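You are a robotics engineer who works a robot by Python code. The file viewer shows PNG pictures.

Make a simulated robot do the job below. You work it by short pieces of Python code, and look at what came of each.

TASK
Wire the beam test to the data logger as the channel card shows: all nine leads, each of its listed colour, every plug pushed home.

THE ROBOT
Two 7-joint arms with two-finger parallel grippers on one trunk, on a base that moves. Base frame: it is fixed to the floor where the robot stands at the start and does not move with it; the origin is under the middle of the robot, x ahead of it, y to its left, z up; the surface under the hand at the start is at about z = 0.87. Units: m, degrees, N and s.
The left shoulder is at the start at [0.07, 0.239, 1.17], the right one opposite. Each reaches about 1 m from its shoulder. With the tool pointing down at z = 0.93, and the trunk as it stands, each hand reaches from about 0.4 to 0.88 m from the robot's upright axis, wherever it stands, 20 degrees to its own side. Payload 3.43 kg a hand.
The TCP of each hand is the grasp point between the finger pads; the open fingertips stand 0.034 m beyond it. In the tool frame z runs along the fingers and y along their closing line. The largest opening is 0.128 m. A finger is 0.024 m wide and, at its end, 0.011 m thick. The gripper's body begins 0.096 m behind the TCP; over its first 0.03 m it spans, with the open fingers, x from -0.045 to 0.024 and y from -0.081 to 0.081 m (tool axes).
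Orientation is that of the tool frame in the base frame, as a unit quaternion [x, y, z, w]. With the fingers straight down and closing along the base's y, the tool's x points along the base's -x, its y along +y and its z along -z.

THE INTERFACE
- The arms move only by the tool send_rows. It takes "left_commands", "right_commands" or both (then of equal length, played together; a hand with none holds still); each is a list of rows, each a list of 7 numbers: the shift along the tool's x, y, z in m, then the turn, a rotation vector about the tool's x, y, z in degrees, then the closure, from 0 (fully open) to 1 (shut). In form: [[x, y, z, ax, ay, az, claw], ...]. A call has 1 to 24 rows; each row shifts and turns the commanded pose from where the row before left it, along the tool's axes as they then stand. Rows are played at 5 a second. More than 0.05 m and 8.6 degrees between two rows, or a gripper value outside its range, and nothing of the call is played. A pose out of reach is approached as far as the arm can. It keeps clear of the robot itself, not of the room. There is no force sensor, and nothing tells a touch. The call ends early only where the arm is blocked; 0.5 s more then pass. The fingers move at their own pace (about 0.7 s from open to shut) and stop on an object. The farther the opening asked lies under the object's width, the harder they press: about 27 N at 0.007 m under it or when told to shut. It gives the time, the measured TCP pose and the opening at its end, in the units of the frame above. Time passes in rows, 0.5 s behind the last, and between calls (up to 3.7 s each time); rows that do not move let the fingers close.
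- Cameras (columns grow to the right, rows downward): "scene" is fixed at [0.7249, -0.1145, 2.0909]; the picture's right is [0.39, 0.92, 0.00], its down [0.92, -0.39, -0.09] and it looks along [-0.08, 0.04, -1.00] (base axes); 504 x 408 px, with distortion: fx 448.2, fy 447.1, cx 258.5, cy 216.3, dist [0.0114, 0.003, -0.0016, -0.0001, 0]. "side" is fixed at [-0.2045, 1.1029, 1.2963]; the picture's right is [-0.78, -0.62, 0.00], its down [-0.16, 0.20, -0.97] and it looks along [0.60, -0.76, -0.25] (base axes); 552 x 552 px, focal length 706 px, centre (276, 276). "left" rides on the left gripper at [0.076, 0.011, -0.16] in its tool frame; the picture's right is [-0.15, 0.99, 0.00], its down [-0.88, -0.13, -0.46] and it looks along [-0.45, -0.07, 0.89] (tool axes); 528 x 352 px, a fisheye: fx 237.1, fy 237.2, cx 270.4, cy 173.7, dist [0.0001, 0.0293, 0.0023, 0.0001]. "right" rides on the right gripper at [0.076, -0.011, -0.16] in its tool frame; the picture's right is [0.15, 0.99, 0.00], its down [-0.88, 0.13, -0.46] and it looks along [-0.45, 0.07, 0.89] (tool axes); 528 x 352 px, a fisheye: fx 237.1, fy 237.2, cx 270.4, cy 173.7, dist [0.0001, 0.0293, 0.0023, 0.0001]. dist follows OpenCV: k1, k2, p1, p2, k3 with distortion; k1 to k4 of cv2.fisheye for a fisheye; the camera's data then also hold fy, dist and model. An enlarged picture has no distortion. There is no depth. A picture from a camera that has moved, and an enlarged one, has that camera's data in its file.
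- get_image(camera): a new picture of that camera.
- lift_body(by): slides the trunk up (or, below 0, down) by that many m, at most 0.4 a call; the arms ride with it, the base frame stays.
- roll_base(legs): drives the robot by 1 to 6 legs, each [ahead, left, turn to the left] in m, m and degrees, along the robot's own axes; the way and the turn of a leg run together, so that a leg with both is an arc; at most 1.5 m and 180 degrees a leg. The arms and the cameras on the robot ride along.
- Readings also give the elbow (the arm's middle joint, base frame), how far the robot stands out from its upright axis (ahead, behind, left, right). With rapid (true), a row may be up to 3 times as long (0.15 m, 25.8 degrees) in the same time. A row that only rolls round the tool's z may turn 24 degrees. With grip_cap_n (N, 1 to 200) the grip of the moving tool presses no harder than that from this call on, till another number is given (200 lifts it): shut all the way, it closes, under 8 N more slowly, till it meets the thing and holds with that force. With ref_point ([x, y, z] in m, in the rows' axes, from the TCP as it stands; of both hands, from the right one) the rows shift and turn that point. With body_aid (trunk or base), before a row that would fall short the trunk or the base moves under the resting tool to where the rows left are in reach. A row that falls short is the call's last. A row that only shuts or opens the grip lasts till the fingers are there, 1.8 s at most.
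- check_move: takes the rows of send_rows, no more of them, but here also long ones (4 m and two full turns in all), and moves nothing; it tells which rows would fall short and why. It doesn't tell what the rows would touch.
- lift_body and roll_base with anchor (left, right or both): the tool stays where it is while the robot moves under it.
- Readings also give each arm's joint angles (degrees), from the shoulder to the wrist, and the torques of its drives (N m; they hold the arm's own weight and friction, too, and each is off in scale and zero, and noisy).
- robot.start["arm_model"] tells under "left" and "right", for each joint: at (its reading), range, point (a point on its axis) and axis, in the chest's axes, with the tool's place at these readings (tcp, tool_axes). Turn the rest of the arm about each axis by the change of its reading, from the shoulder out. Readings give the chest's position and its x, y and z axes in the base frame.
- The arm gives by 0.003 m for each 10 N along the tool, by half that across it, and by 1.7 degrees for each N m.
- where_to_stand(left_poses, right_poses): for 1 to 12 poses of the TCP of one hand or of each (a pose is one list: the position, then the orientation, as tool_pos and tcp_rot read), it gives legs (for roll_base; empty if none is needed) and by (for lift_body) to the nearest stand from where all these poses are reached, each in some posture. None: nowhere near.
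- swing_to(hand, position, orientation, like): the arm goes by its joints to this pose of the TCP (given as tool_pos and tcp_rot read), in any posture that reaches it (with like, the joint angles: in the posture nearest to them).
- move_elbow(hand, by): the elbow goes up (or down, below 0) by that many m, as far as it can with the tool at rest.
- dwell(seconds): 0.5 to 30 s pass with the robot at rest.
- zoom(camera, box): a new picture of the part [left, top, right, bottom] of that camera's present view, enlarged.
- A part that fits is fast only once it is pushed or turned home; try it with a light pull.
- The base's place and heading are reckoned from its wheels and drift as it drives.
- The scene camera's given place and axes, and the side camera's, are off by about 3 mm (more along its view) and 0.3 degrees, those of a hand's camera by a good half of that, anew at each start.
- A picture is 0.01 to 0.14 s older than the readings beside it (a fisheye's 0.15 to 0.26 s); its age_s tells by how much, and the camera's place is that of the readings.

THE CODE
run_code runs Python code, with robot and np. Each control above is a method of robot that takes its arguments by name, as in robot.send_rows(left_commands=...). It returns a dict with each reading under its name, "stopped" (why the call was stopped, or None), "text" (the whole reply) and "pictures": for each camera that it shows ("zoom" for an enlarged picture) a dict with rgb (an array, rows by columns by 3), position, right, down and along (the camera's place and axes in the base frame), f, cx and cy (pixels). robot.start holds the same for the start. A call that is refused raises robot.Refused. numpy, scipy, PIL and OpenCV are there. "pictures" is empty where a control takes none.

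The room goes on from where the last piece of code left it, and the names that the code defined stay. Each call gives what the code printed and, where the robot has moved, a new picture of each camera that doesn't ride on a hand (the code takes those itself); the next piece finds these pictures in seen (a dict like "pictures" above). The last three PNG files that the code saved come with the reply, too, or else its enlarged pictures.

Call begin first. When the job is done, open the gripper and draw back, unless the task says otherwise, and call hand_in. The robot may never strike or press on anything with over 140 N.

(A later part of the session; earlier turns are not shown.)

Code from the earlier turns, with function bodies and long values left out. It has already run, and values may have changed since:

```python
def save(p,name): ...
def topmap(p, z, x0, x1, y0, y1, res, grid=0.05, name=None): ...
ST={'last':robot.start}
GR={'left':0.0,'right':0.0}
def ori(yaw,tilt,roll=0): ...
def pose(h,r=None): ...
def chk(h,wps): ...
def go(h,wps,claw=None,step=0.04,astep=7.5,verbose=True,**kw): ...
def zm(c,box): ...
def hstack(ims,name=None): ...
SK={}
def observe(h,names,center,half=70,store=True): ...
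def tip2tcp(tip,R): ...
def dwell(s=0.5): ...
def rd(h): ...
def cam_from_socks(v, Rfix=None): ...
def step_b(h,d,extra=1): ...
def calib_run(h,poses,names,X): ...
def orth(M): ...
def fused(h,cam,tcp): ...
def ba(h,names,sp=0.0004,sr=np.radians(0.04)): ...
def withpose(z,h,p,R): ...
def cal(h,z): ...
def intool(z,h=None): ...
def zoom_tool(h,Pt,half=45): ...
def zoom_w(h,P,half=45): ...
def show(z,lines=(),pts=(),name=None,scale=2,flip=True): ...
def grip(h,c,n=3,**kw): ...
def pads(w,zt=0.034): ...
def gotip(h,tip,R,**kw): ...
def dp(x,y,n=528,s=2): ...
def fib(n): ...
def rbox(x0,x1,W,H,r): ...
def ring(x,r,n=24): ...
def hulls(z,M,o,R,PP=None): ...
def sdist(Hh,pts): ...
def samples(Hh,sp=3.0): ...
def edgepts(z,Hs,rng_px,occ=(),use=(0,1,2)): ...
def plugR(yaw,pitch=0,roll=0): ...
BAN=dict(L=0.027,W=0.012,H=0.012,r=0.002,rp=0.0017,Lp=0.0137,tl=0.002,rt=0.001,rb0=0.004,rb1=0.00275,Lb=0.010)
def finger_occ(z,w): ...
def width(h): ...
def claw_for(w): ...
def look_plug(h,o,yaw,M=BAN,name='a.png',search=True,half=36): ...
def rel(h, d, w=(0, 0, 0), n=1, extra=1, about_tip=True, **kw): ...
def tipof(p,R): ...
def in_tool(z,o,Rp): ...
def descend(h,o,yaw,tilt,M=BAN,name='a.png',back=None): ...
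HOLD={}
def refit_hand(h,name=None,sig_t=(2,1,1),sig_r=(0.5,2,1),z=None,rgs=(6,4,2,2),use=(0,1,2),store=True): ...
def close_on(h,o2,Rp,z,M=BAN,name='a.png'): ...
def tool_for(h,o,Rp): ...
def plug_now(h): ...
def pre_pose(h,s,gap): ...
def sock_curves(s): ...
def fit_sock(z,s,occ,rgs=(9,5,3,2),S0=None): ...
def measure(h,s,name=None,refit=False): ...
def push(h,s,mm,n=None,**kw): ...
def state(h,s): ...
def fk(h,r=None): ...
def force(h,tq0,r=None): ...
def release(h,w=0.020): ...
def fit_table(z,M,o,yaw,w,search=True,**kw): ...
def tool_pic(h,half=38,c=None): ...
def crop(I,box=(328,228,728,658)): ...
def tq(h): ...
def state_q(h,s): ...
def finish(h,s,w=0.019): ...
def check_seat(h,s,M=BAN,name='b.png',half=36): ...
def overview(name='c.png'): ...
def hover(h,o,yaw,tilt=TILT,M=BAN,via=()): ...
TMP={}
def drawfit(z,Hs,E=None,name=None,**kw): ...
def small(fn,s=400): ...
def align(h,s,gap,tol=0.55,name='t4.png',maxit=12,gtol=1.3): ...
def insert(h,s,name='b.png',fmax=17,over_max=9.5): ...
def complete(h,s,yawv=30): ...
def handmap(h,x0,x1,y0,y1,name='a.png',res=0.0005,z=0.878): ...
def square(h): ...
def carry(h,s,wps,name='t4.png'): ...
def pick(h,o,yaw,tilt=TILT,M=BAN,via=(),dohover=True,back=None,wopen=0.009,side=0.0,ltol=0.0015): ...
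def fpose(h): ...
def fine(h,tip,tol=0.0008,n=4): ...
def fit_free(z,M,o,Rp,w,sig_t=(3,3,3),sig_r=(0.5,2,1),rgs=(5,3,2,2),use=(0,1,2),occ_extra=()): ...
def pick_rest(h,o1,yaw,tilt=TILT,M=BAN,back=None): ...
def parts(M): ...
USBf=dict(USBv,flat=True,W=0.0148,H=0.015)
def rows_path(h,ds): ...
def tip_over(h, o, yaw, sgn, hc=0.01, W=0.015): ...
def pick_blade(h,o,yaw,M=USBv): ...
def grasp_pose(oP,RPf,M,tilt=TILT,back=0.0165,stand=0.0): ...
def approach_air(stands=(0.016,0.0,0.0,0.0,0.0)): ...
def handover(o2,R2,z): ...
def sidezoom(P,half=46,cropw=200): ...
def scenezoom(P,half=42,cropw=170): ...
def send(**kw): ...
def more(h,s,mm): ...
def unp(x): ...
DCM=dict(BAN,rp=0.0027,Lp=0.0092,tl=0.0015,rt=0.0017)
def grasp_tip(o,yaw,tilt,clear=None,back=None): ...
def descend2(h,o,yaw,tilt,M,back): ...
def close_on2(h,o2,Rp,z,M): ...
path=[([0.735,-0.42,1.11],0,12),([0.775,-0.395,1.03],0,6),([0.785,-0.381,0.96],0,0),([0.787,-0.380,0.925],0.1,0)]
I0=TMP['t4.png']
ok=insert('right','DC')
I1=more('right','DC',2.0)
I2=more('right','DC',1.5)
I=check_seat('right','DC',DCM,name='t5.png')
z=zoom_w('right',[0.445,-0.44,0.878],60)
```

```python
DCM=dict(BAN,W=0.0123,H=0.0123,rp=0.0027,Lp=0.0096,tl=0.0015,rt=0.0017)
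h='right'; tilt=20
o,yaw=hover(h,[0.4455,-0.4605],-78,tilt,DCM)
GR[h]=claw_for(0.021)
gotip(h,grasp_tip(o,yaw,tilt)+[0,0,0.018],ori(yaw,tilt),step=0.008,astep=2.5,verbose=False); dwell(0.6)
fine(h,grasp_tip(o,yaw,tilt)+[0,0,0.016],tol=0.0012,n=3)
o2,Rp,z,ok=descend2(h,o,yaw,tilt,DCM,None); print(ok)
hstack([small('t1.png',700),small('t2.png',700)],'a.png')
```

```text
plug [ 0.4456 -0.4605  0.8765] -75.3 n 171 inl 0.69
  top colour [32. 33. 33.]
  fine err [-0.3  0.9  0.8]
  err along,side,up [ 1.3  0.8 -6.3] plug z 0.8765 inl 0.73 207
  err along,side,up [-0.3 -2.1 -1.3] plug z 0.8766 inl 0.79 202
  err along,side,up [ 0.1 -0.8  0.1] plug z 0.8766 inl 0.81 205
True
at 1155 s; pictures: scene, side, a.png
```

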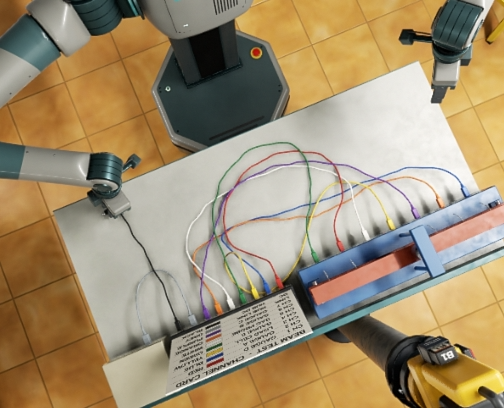

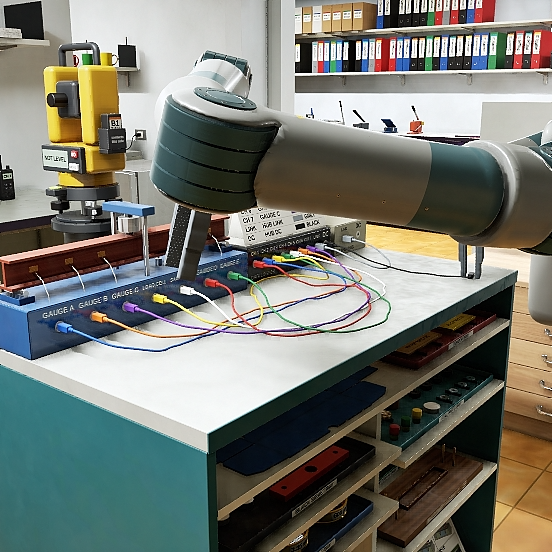

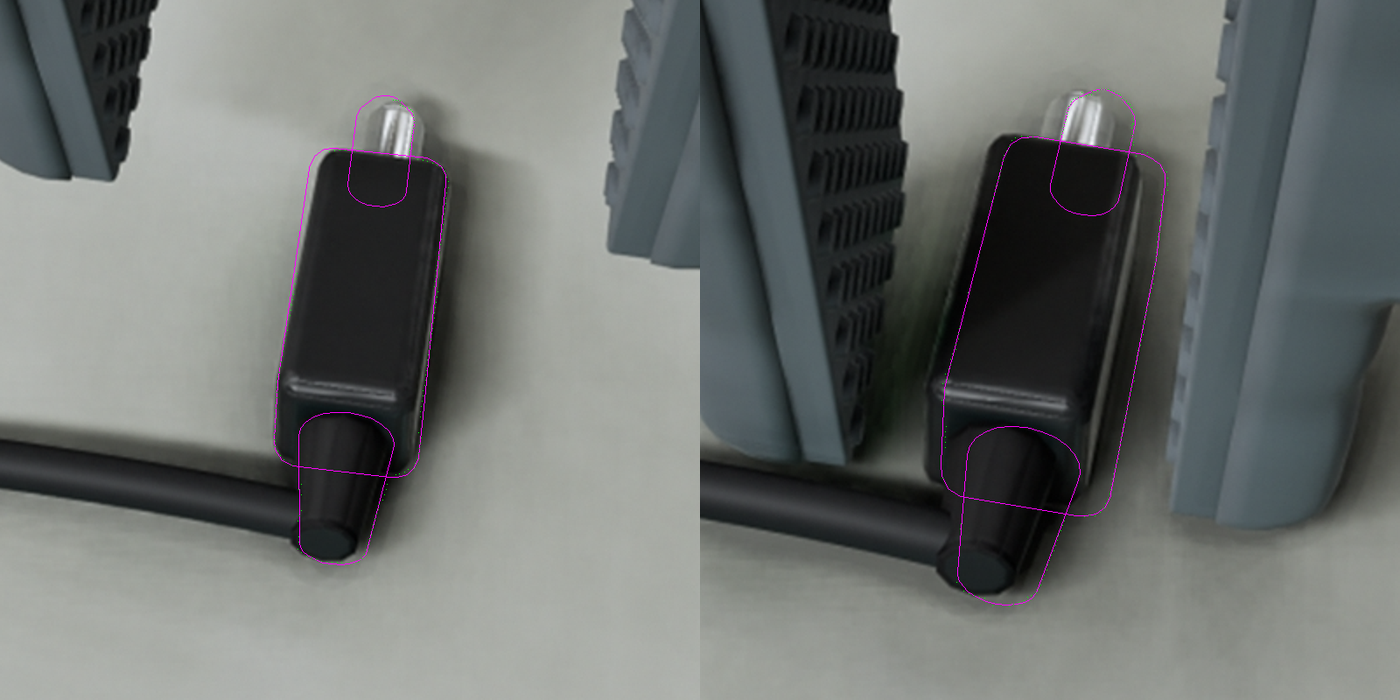

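```python
close_on2('right',o2,Rp,z,DCM); square('right')
go('right',[tool_for('right',[0.465,-0.465,0.925],plugR(-75)),tool_for('right',[0.52,-0.48,0.94],plugR(-60))],step=0.01,astep=4); dwell(0.6)
z,inf=refit_hand('right','t3.png',sig_t=(1.5,0.3,0.1),sig_r=(0.1,0.2,0.3),rgs=(8,6,4,3,2)); print(width('right'))
TMP['t3.png'].save('a.png')
print(chk('right',[tool_for('right',p,plugR(y)) for p,y in [([0.61,-0.52,0.945],-35),([0.70,-0.54,0.94],-10),([0.76,-0.538,0.925],0),([0.825,-0.538,0.915],0)]]))
```

```text
width 0.0107
  in hand o [-14.8   0.2  39.2] dx [ 0.61 -0.29 -0.04 -0.    0.06 -0.7 ] sd [0.09 0.04 0.1  0.1  0.09 0.07] ypr [-76.2  -0.1   0.2] inl 0.82 83
right at [ 0.5049 -0.456   0.971 ] err mm [-1.   0.7 -0.9] deg [ 0.02 -0.62  0.1 ] w 0.0107 t 1160.0
  in hand o [-14.5   0.6  39.1] dx [-0.37  0.12 -0.03  0.    0.19  0.02] sd [0.11 0.03 0.1  0.1  0.16 0.07] ypr [-59.9  -0.    0.4] inl 0.78 85
0.0107
right hand would fall short: row 4 (row 4: joint 7 at its end (1 is at the shoulder); short by 0.01 m and 0.0 degrees; another posture of the arm reaches the last pose; with body_aid the robot looks for a place from which the rows are in reach)
at 1161 s; pictures: scene, side, a.png
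```

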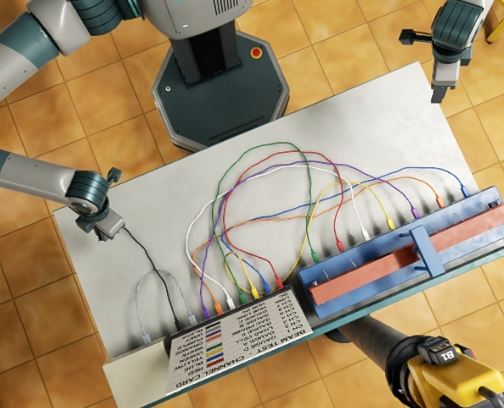

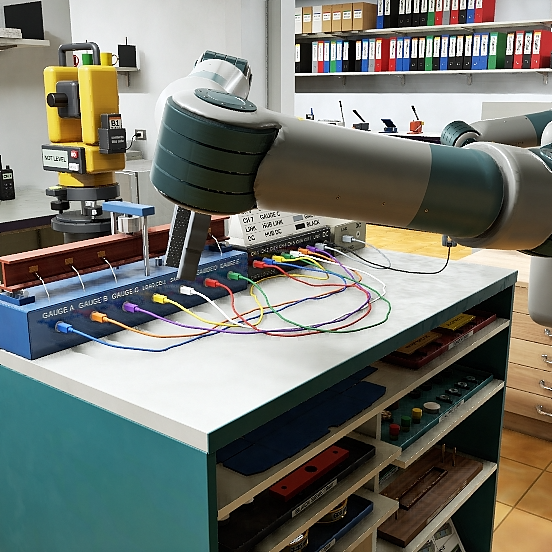

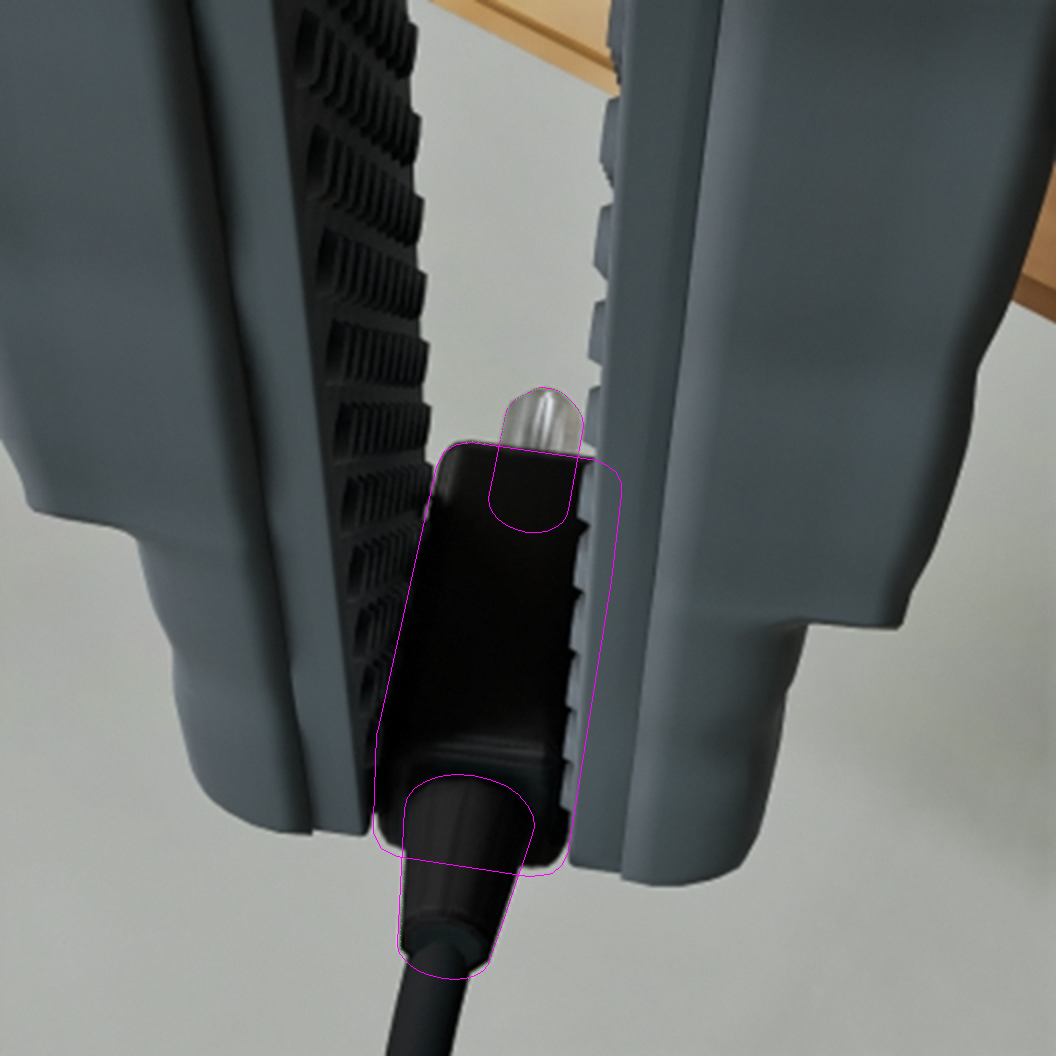

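```python
DCM=dict(BAN,rp=0.0027,Lp=0.0096,tl=0.0015,rt=0.0017); HOLD['right']['M']=DCM
z,inf=refit_hand('right','t3.png',sig_t=(1.5,0.3,0.5),sig_r=(0.1,0.7,0.3),rgs=(6,4,3,2)); square('right')
TMP['t3.png'].crop((228,328,828,1028)).save('a.png')
go('right',[tool_for('right',p,plugR(y)) for p,y in [([0.61,-0.52,0.945],-35),([0.70,-0.54,0.945],-10),([0.75,-0.538,0.94],0)]],step=0.015,astep=4); dwell(0.5)
print(ST['last']['right_joint angles'],ST['last']['right_elbow'])
tgt=[tool_for('right',[0.79,-0.538,0.915],plugR(0)),tool_for('right',[0.826,-0.538,0.915],plugR(0))]
print(chk('right',tgt))
```

```text
in hand o [-14.8   0.6  39.6] dx [ 0.49  0.03 -0.38  0.    0.73  0.16] sd [0.38 0.04 0.39 0.1  0.29 0.06] ypr [-59.8  -0.7   0.4] inl 0.95 94
right at [ 0.7241 -0.5376  0.9737] err mm [2.  0.9 1.9] deg [-0.04  0.26  0.03] w 0.0107 t 1164.6
[104.9, 60.2, -110.3, 77.3, -87.2, 64.6, -163.2] [0.3049, -0.5965, 1.2242]
every row is in reach
at 1165 s; pictures: scene, side, a.png
```

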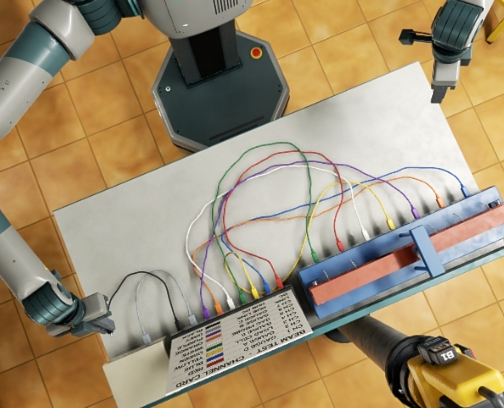

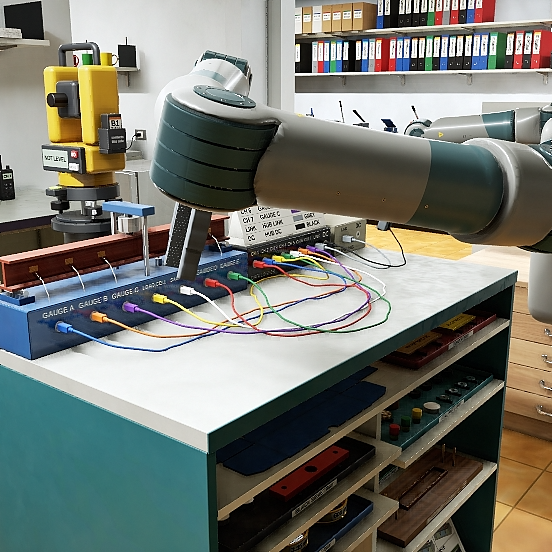

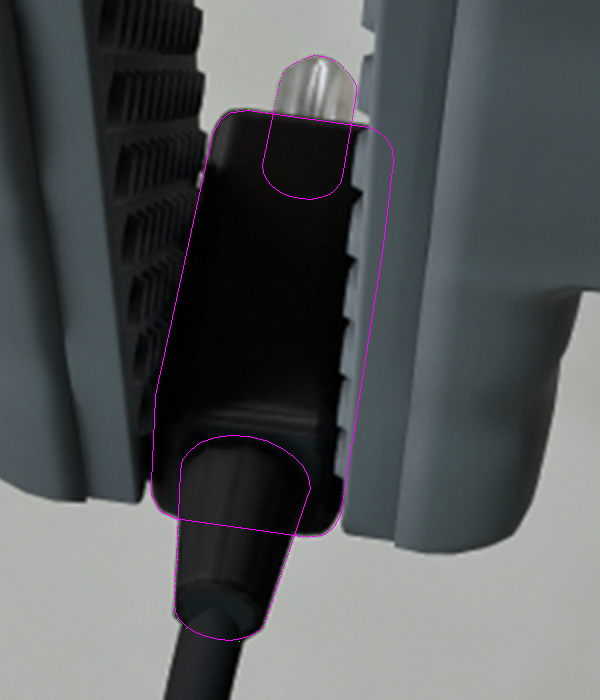

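```python
r=robot.move_elbow(hand='right',by=-0.08); ST['last']=r; print(r['stopped'],r['right_joint angles'],r['right_elbow'],r['right_tool_pos']); dwell(0.5)
print(chk('right',tgt))
```

```text
None [81.7, 60.6, -73.0, 77.4, -101.8, 78.6, -164.3] [0.3057, -0.5966, 1.1466] [0.7229, -0.5386, 0.9722]
every row is in reach
at 1167 s; pictures: scene, side
```

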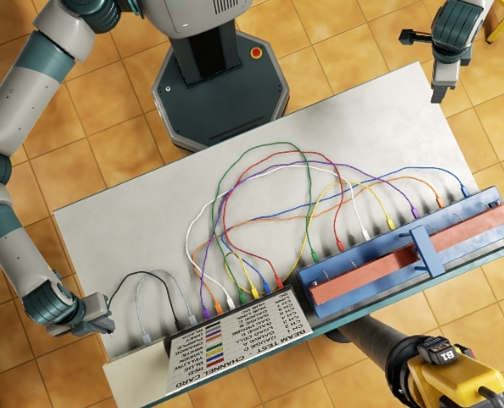

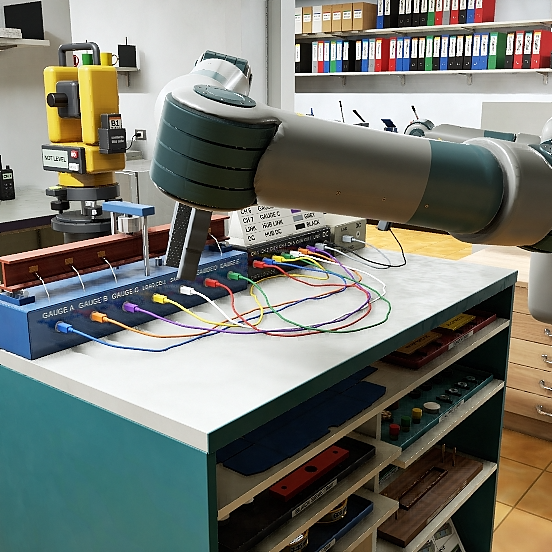

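```python
print(pose('right'))
print(plug_now('right'))
go('right',[pre_pose('right','HDC',0.025),pre_pose('right','HDC',0.008)],step=0.008); dwell(0.7)
print(plug_now('right'))
ok=align('right','HDC',3.5,tol=0.45)
print(ok)
```

```text
(array([ 0.723 , -0.5385,  0.9725]), array([[-0.9359, -0.0039,  0.3522],
       [-0.0039,  1.    ,  0.0007],
       [-0.3522, -0.0007, -0.9359]]))
(array([ 0.7508, -0.538 ,  0.9406]), array([[ 1.    , -0.0004,  0.0026],
       [ 0.0004,  1.    ,  0.0007],
       [-0.0026, -0.0007,  1.    ]]))
right at [ 0.7687 -0.539   0.9483] err mm [-0.  -0.5  1.3] deg [ 0.32 -0.32 -0.03] w 0.0107 t 1169.3
(array([ 0.7966, -0.5383,  0.9165]), array([[ 1.    ,  0.0004, -0.0057],
       [-0.0005,  1.    , -0.0056],
       [ 0.0057,  0.0056,  1.    ]]))
  gap,dy,dz [ 8.59 -0.56 -1.87] ypr [-0.   0.4  0.2] sock off [-0.28 -0.39 -0.29] [33, 80] 0.99
  gap,dy,dz [4.41 0.98 0.71] ypr [-0.1  0.3  0.3] sock off [ 0.36  0.12 -0.31] [27, 93] 0.99
  gap,dy,dz [2.21 0.21 0.07] ypr [-0.   0.3  0.2] sock off [-0.57  0.08 -0.15] [23, 61] 1.0
True
at 1174 s; pictures: scene, side, 1949_zoom.png, 1952_zoom.png, 1955_zoom.png
```

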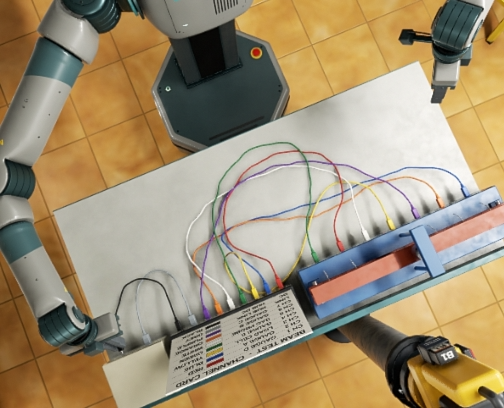

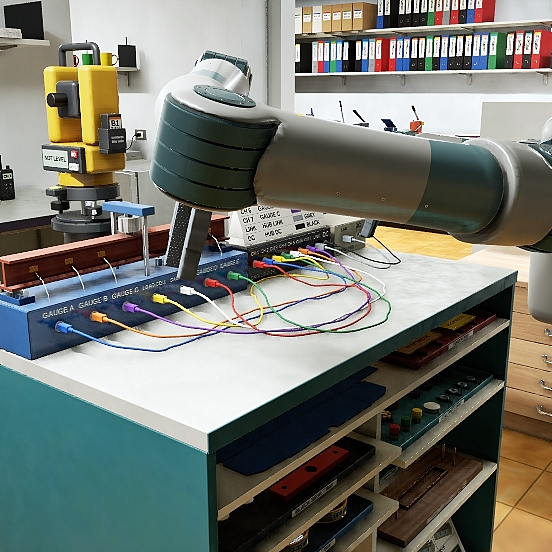

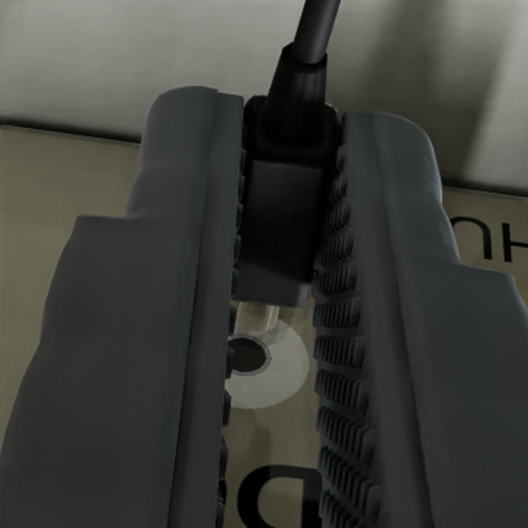

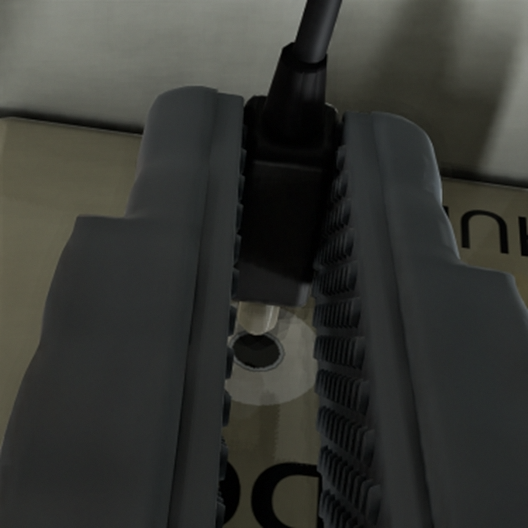

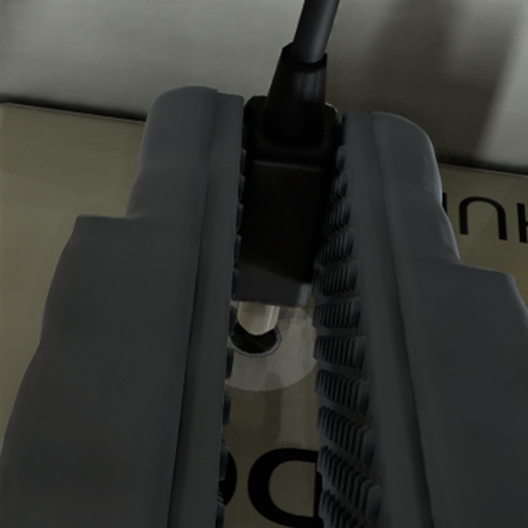

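```python
r=insert('right','HDC'); print(r)
```

```text
cmd 4.2 gap 7.2 lag -0.4 dy 0.1 dz 0.2 F [ 2.   1.5 -0.3]
  cmd 7.7 gap 5.1 lag 1.0 dy -0.1 dz 1.2 F [ 4.1  1.5 -0.3]
  cmd 12.7 gap 1.0 lag 1.9 dy 0.6 dz 1.2 F [ 6.8 -1.2  0.4]
  cmd 14.9 gap -0.5 lag 2.6 dy 1.1 dz 0.6 F [ 8.3 -1.3 -2.1]
  cmd 17.1 gap -1.0 lag 4.3 dy 0.2 dz 0.2 F [ 9.7 -1.5 -1.7]
  cmd 19.3 gap -0.8 lag 6.7 dy 1.3 dz 0.6 F [12.  -2.1 -1.2]
HOME
True
at 1182 s; pictures: scene, side, b.png
```

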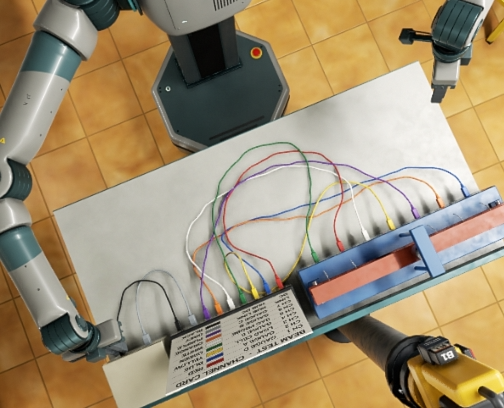

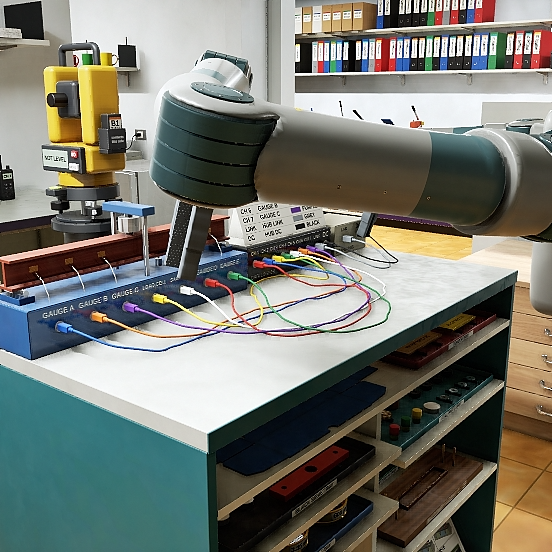

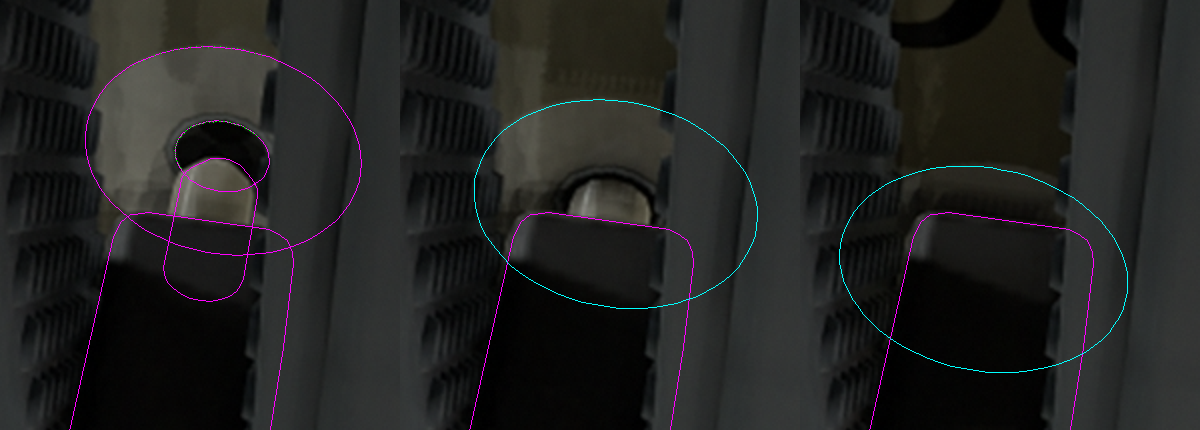

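```python
print(more('right','HDC',2.0))
```

```text
  gap -0.6 lag 8.9 F [14.2 -1.6 -0.9]
<PIL.Image.Image image mode=RGB size=400x430 at 0x7F43DD0E5BD0>
at 1183 s; pictures: scene, side, 1979_zoom.png
```

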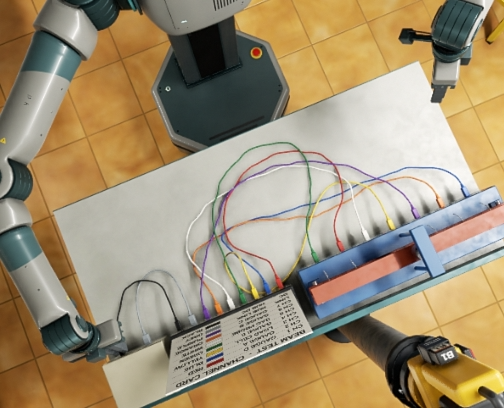

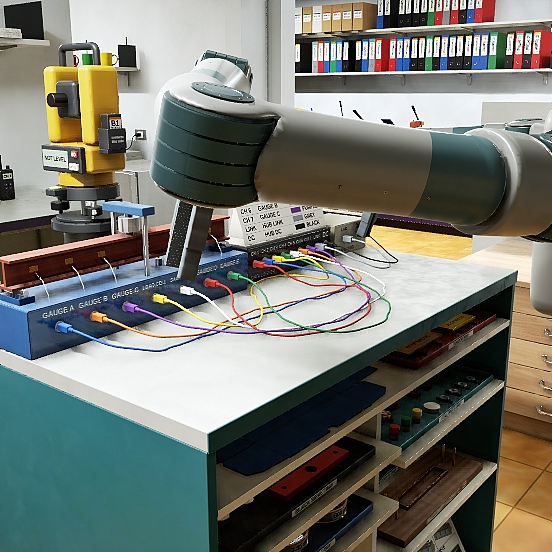

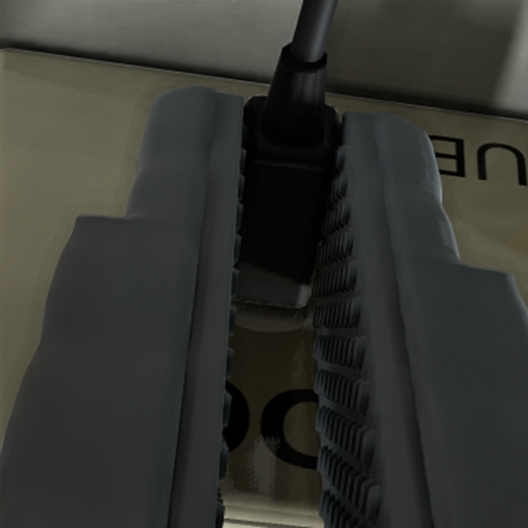

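```python
more('right','HDC',2.0)
finish('right','HDC')
```

```text
gap -0.6 lag 10.9 F [16.4 -0.8  2. ]
  light pull: gap -1.0 F [-3.7  3.  -1.1]
at 1192 s; pictures: scene, side, 1983_zoom.png, 1986_zoom.png
```

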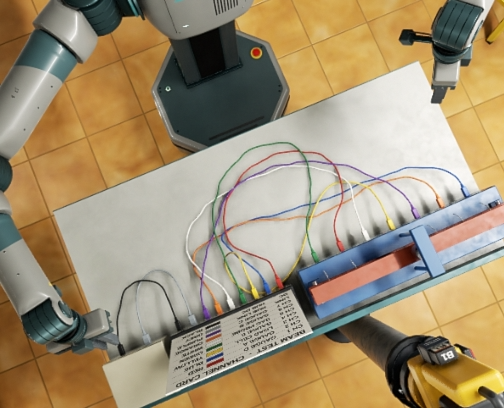

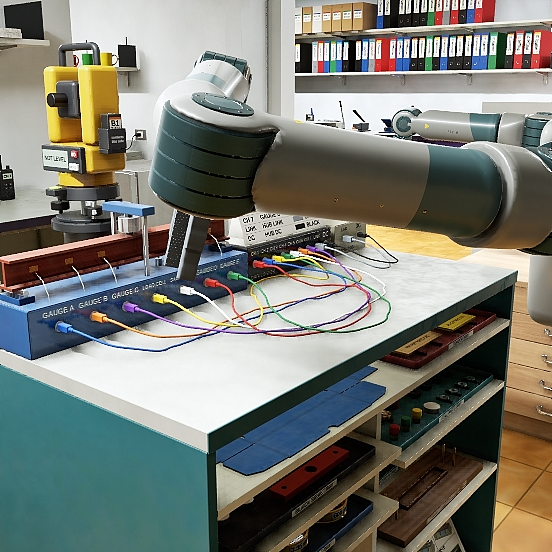

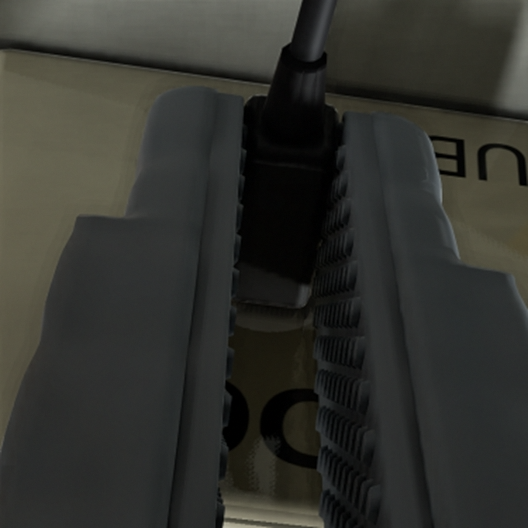

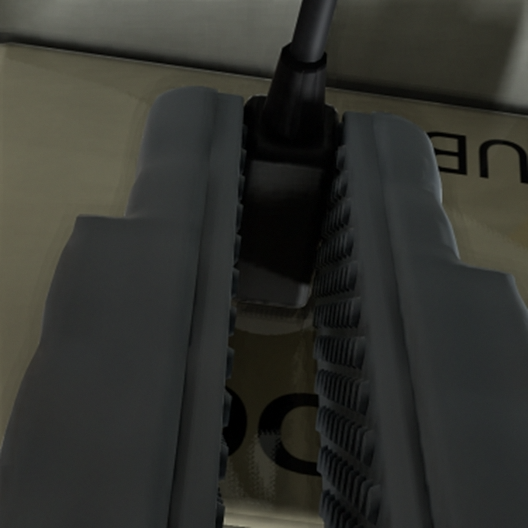

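```python
grip('right',claw_for(0.06),2)
gotip('right',SK['HDC']+np.array([-0.06,0.026,0.06]),ori(-30,20)); dwell(0.6)
print(check_seat('right','HDC',DCM,name='b.png'))
```

```text
right at [ 0.7447 -0.5084  1.0073] err mm [ 0.6 -2.2  0.2] deg [ 0.08 -0.04  0.14] w 0.0606 t 1193.9
<PIL.Image.Image image mode=RGB size=1056x1056 at 0x7F43DCF5E490>
at 1195 s; pictures: scene, side, b.png
```

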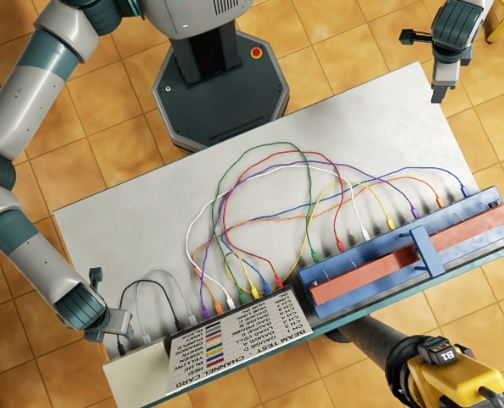

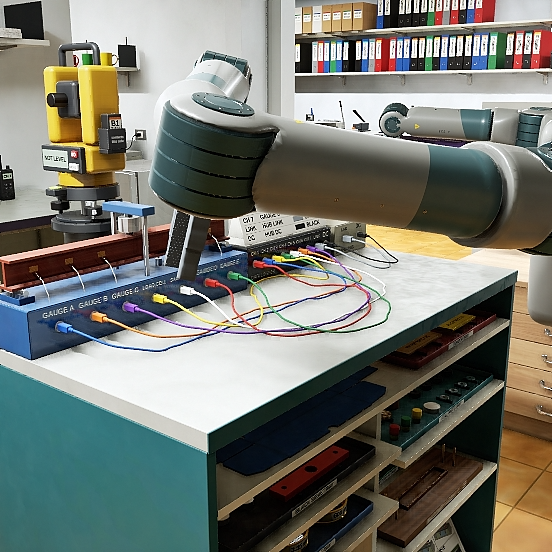

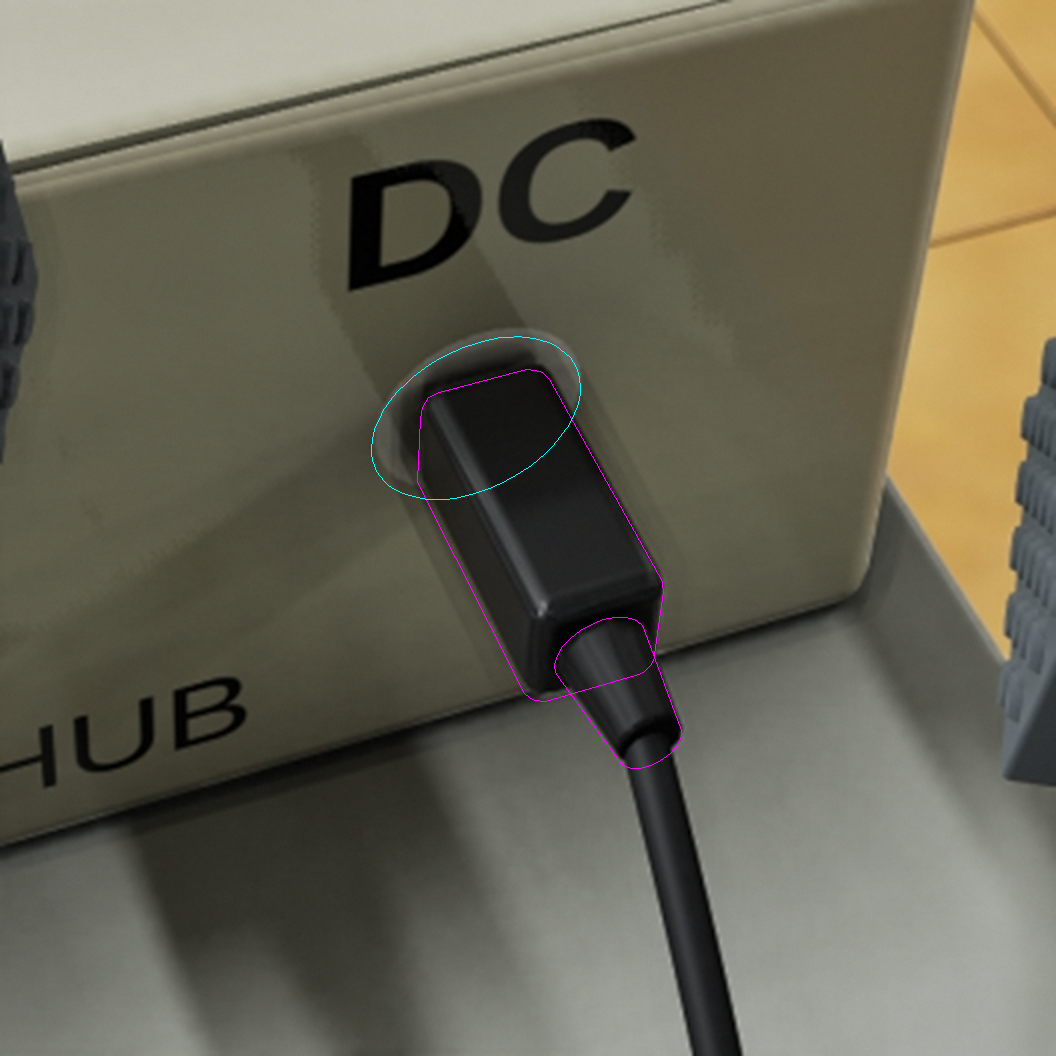

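```python
for k,v in SK.items(): print(k,np.round(v,4))
print(pose('left'),pose('right'))
```

```text
CH1 [ 0.8141 -0.0983  0.9149]
CH2 [ 0.8142 -0.1324  0.9149]
CH3 [ 0.8143 -0.1663  0.915 ]
CH4 [ 0.8144 -0.2003  0.9151]
CH5 [ 0.8144 -0.2342  0.9152]
CH6 [ 0.8145 -0.2682  0.9152]
CH7 [ 0.8145 -0.3021  0.9153]
LINK [ 0.8145 -0.341   0.9155]
DC [ 0.8145 -0.3798  0.9156]
HLINK [ 0.8142 -0.4683  0.9151]
HDC [ 0.8142 -0.538   0.9152]
A [0.7838 0.4456 0.9154]
B [0.7848 0.3737 0.9152]
C [0.7856 0.3019 0.9152]
LC [0.7864 0.23   0.9152]
SP [0.7871 0.1582 0.9153]
D [0.788  0.0863 0.9152]
E [0.7888 0.0146 0.9152]
(array([0.5028, 0.4239, 1.0819]), array([[-0.4846, -0.8651,  0.1291],
       [-0.8365,  0.5015,  0.2209],
       [-0.2559, -0.0009, -0.9667]])) (array([ 0.7446, -0.5084,  1.007 ]), array([[-0.8134,  0.4997,  0.2978],
       [ 0.4708,  0.8662, -0.1675],
       [-0.3416,  0.0039, -0.9398]]))
at 1195 s; pictures: none, as the robot has not moved
```

```python
from PIL import Image, ImageDraw
def tile(ims,names,cols,sz,name):
    rows=(len(ims)+cols-1)//cols; W=Image.new('RGB',(cols*sz,rows*sz))
    for i,(im,n) in enumerate(zip(ims,names)):
        t=im.resize((sz,sz),Image.LANCZOS); ImageDraw.Draw(t).text((6,6),n,fill=(255,255,0)); W.paste(t,((i%cols)*sz,(i//cols)*sz))
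    W.save(name)
FIN={}
for s,M in [('HLINK',USBf),('DC',DCM),('LINK',USBf),('CH7',BAN)]:
    gotip('right',SK[s]+np.array([-0.065,0.026,0.065]),ori(-30,20)); dwell(0.5)
    FIN[s]=check_seat('right',s,M,name='t.png')
tile([FIN[s] for s in ['HLINK','DC','LINK','CH7']],['HLINK','DC','LINK','CH7'],2,700,'t.png')
```

```text
right at [ 0.7387 -0.4373  1.0105] err mm [-0.4 -0.8 -1.5] deg [-0.47  0.09  0.01] w 0.0606 t 1195.9
right at [ 0.7373 -0.3488  1.0141] err mm [-2.1 -0.8  1.6] deg [-0.01 -0.03 -0.02] w 0.0606 t 1198.0
right at [ 0.7436 -0.3082  1.0152] err mm [4.2 1.  2.8] deg [ 0.04  0.07 -0.13] w 0.0606 t 1199.8
right at [ 0.7374 -0.2664  1.011 ] err mm [-2.1  3.9 -1.3] deg [ 0.2  -0.09  0.02] w 0.0606 t 1201.7
at 1203 s; pictures: scene, side, t.png
```

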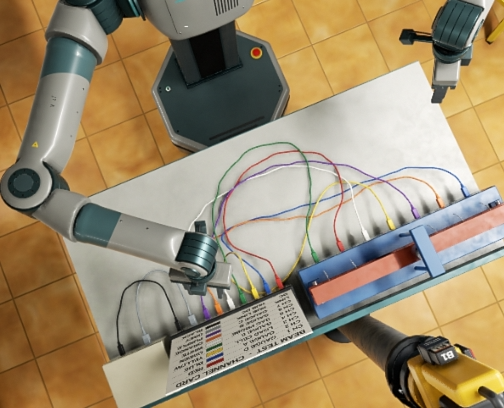

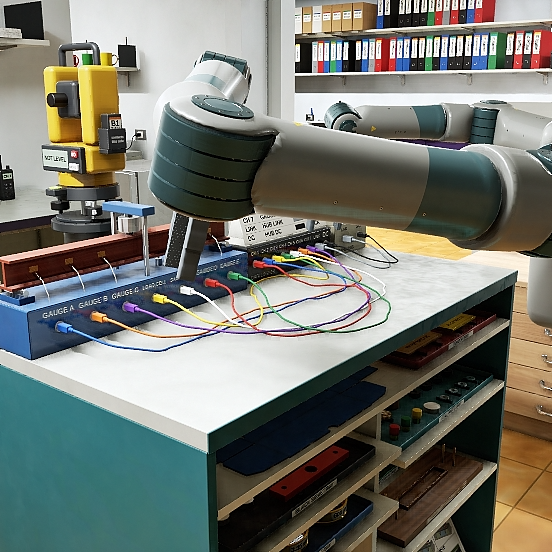

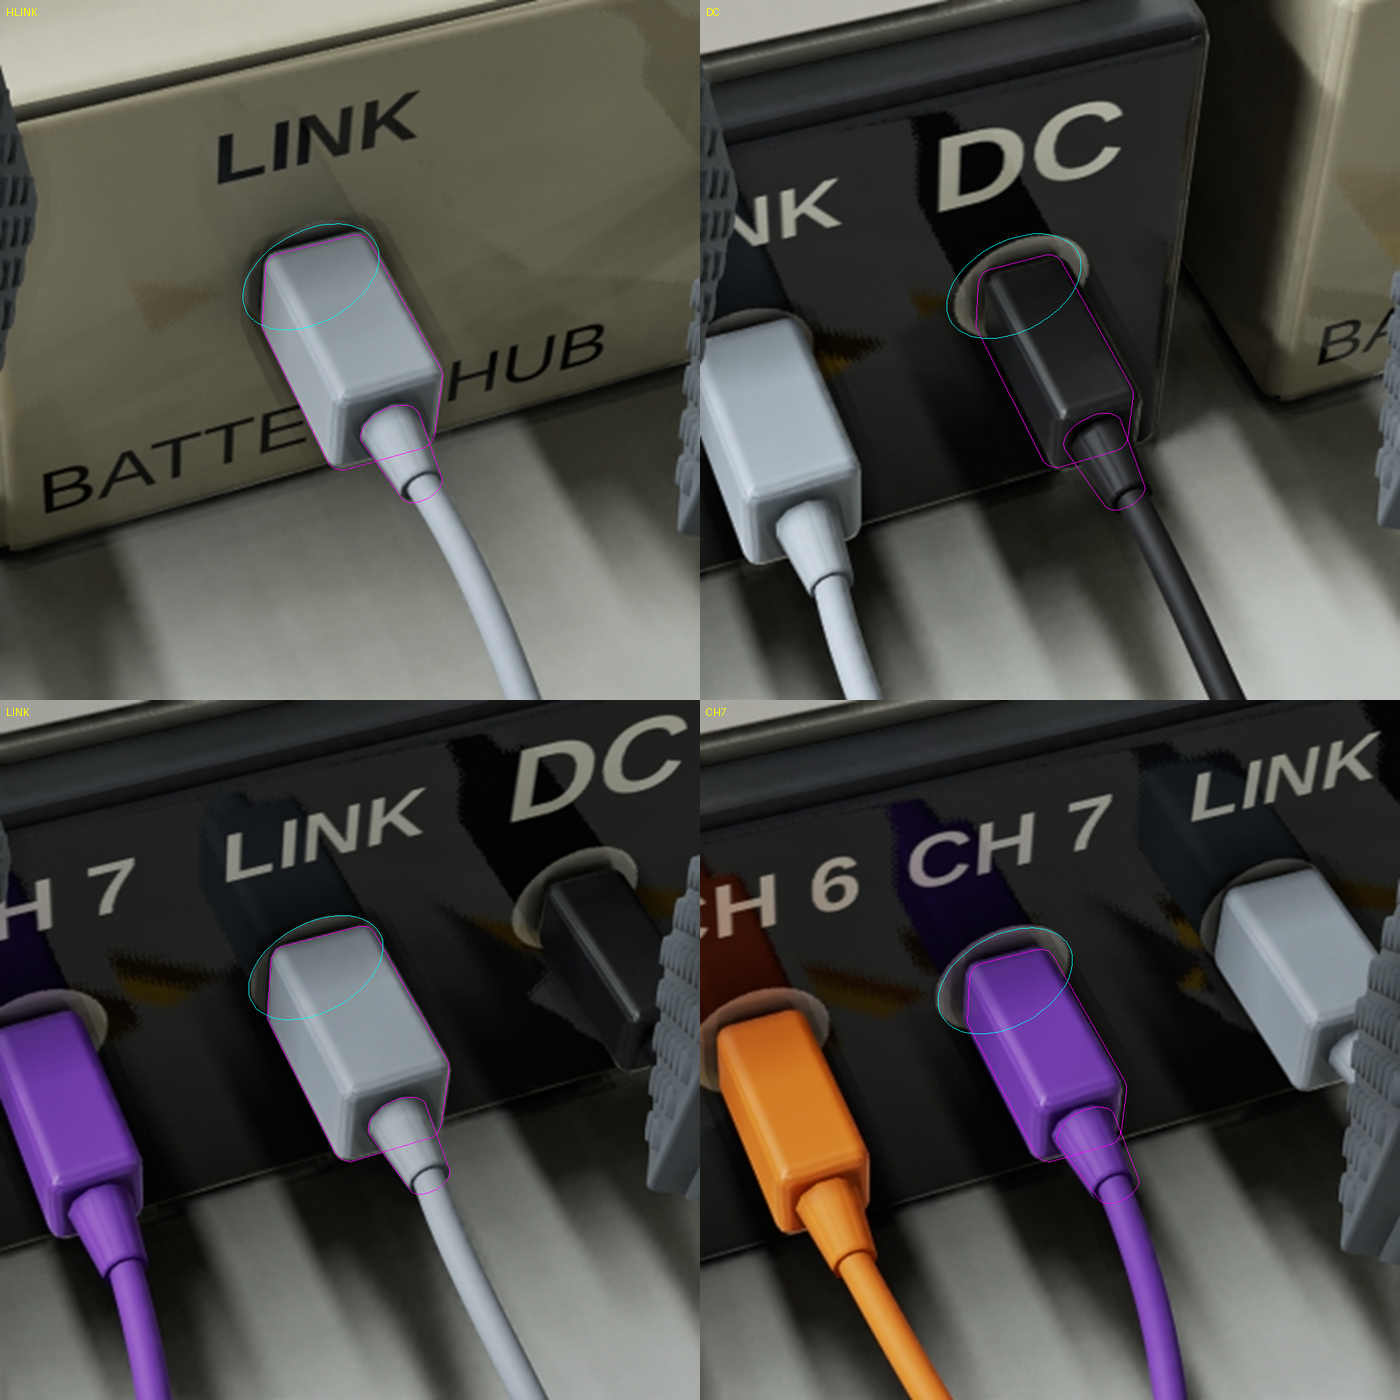

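```python
L=['CH6','CH5','CH4','CH3','CH2','CH1']
for s in L:
    gotip('right',SK[s]+np.array([-0.065,0.02,0.07]),ori(-20,20)); dwell(0.5)
    FIN[s]=check_seat('right',s,BAN,name='t.png')
tile([FIN[s] for s in L],L,3,560,'t.png')
```

```text
right at [ 0.7387 -0.2469  1.0163] err mm [ 0.1 -2.7 -0.9] deg [-0.07  0.02 -0.12] w 0.0606 t 1203.7
right at [ 0.7384 -0.2092  1.0173] err mm [-0.1  1.   0.2] deg [-0.26  0.03 -0.4 ] w 0.0606 t 1205.5
right at [ 0.738  -0.1758  1.0176] err mm [-0.4  0.5  0.6] deg [ 0.22 -0.03  0.16] w 0.0606 t 1207.4
right at [ 0.7357 -0.143   1.014 ] err mm [-2.7 -0.7 -3. ] deg [-0.1  -0.11 -0.14] w 0.0606 t 1209.3
right at [ 0.7393 -0.1128  1.0172] err mm [ 1.  -4.4  0.3] deg [0.04 0.11 0.  ] w 0.0606 t 1211.0
right at [ 0.7385 -0.0748  1.0145] err mm [ 0.3 -0.5 -2.3] deg [-0.29 -0.42 -0.04] w 0.0606 t 1212.9
at 1214 s; pictures: scene, side, t.png
```

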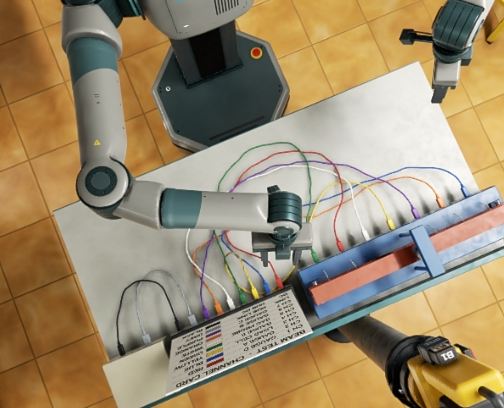

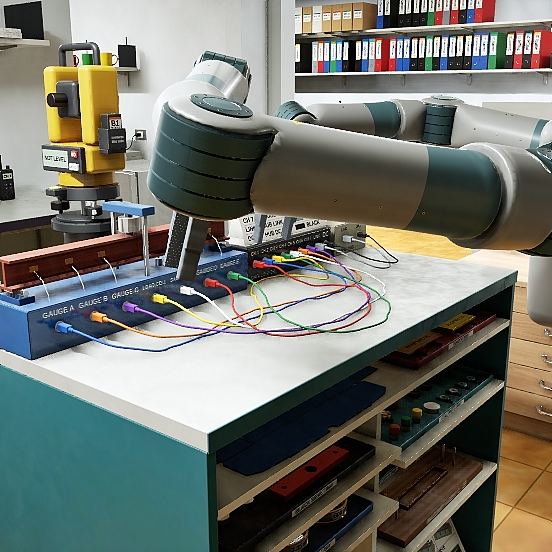

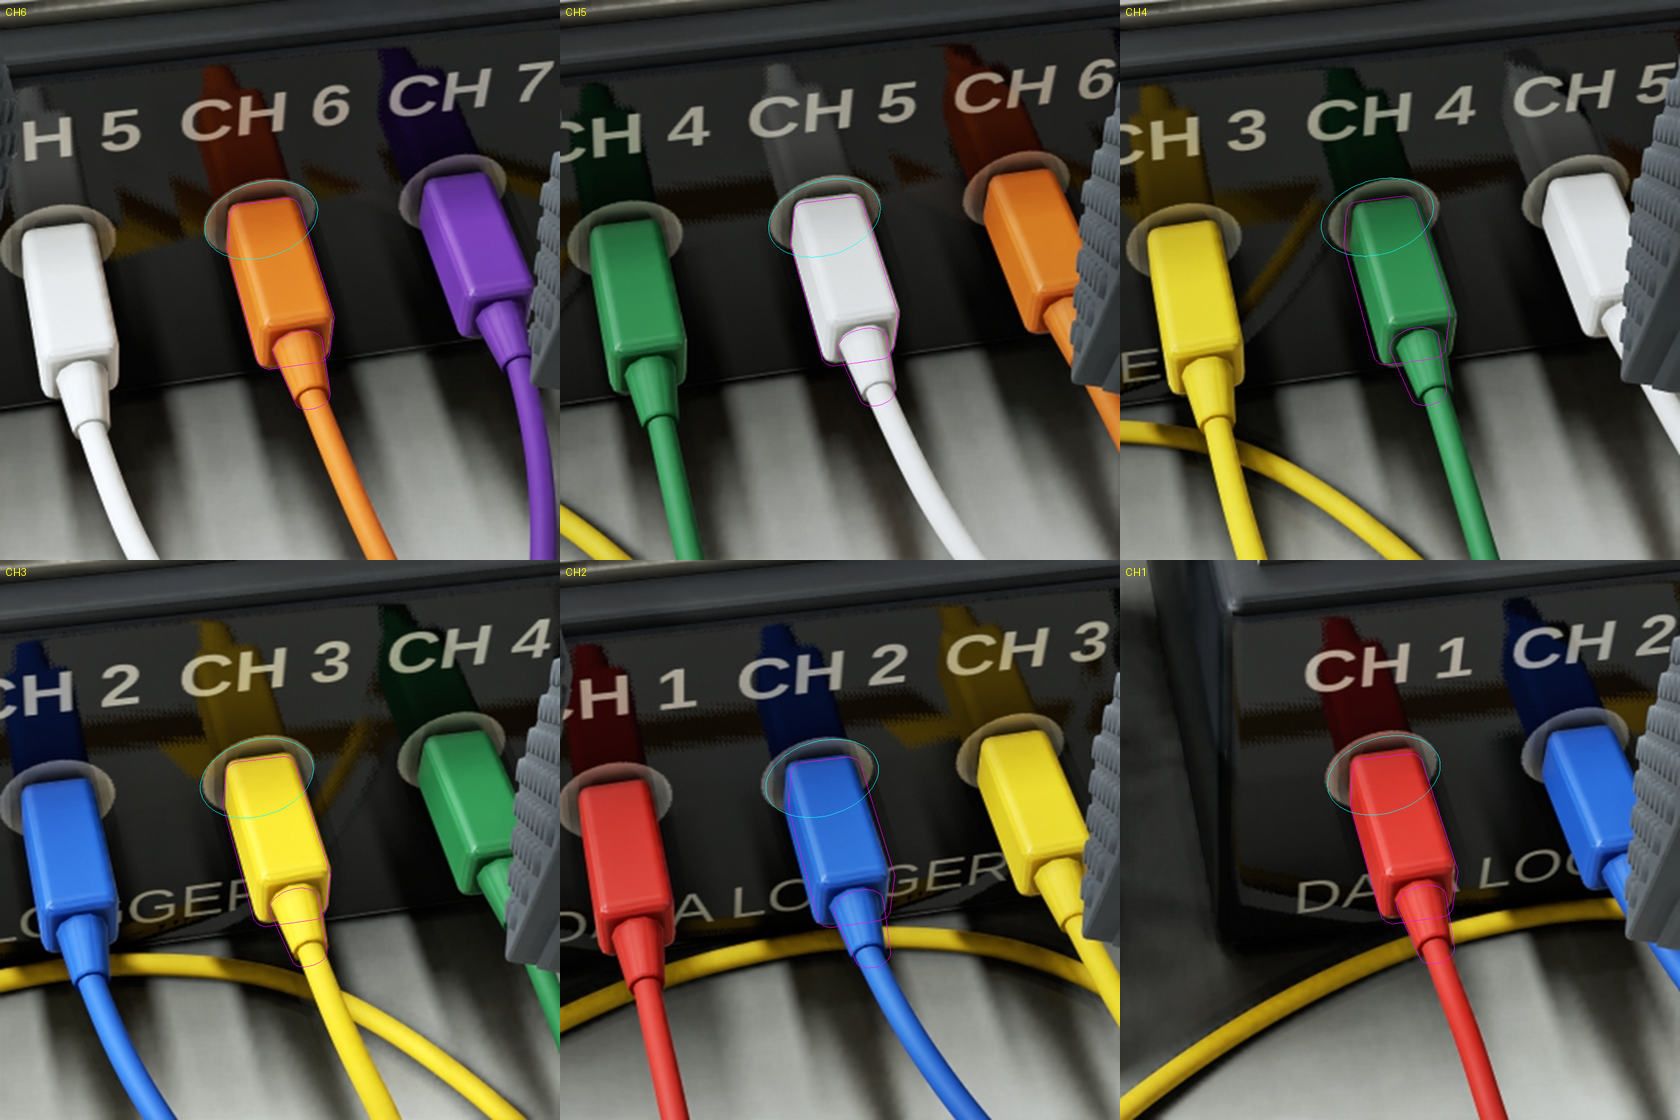

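```python
go('right',[(np.array([0.66,-0.15,1.06]),ori(-20,15)),(np.array([0.50,-0.42,1.08]),ori(-45,15))])
L=['A','B','C','LC','SP','D','E']
for s in L:
    gotip('left',SK[s]+np.array([-0.07,-0.02,0.07]),ori(20,20)); dwell(0.5)
    FIN[s]=check_seat('left',s,BAN,name='t.png',half=42)
tile([FIN[s] for s in L],L,4,480,'t.png')
```

```text
right at [ 0.5002 -0.4221  1.0821] err mm [ 0.2 -2.1  2.1] deg [ 0.2  -0.13 -0.03] w 0.0606 t 1216.7
left at [0.7007 0.4241 1.0158] err mm [-2.2  2.5 -1.5] deg [ 0.3   0.29 -0.05] w 0.07 t 1218.5
left at [0.7053 0.3484 1.0193] err mm [ 1.5 -1.3  2.1] deg [ 0.11 -0.09  0.01] w 0.07 t 1220.6
left at [0.7032 0.2773 1.0172] err mm [-1.5 -0.6  0. ] deg [-0.17 -0.03  0.2 ] w 0.07 t 1222.6
left at [0.7055 0.2085 1.0185] err mm [0.1 2.5 1.3] deg [-0.04  0.11 -0.  ] w 0.07 t 1225.3
left at [0.7058 0.1336 1.0155] err mm [-0.4 -0.6 -1.7] deg [-0.13 -0.27  0.21] w 0.07 t 1227.3
left at [0.7086 0.0615 1.0181] err mm [ 1.5 -0.9  0.9] deg [0.26 0.16 0.28] w 0.07 t 1229.2
left at [ 0.7073 -0.0071  1.0196] err mm [-0.6  2.3  2.4] deg [-0.24  0.21 -0.28] w 0.07 t 1231.1
at 1232 s; pictures: scene, side, t.png
```

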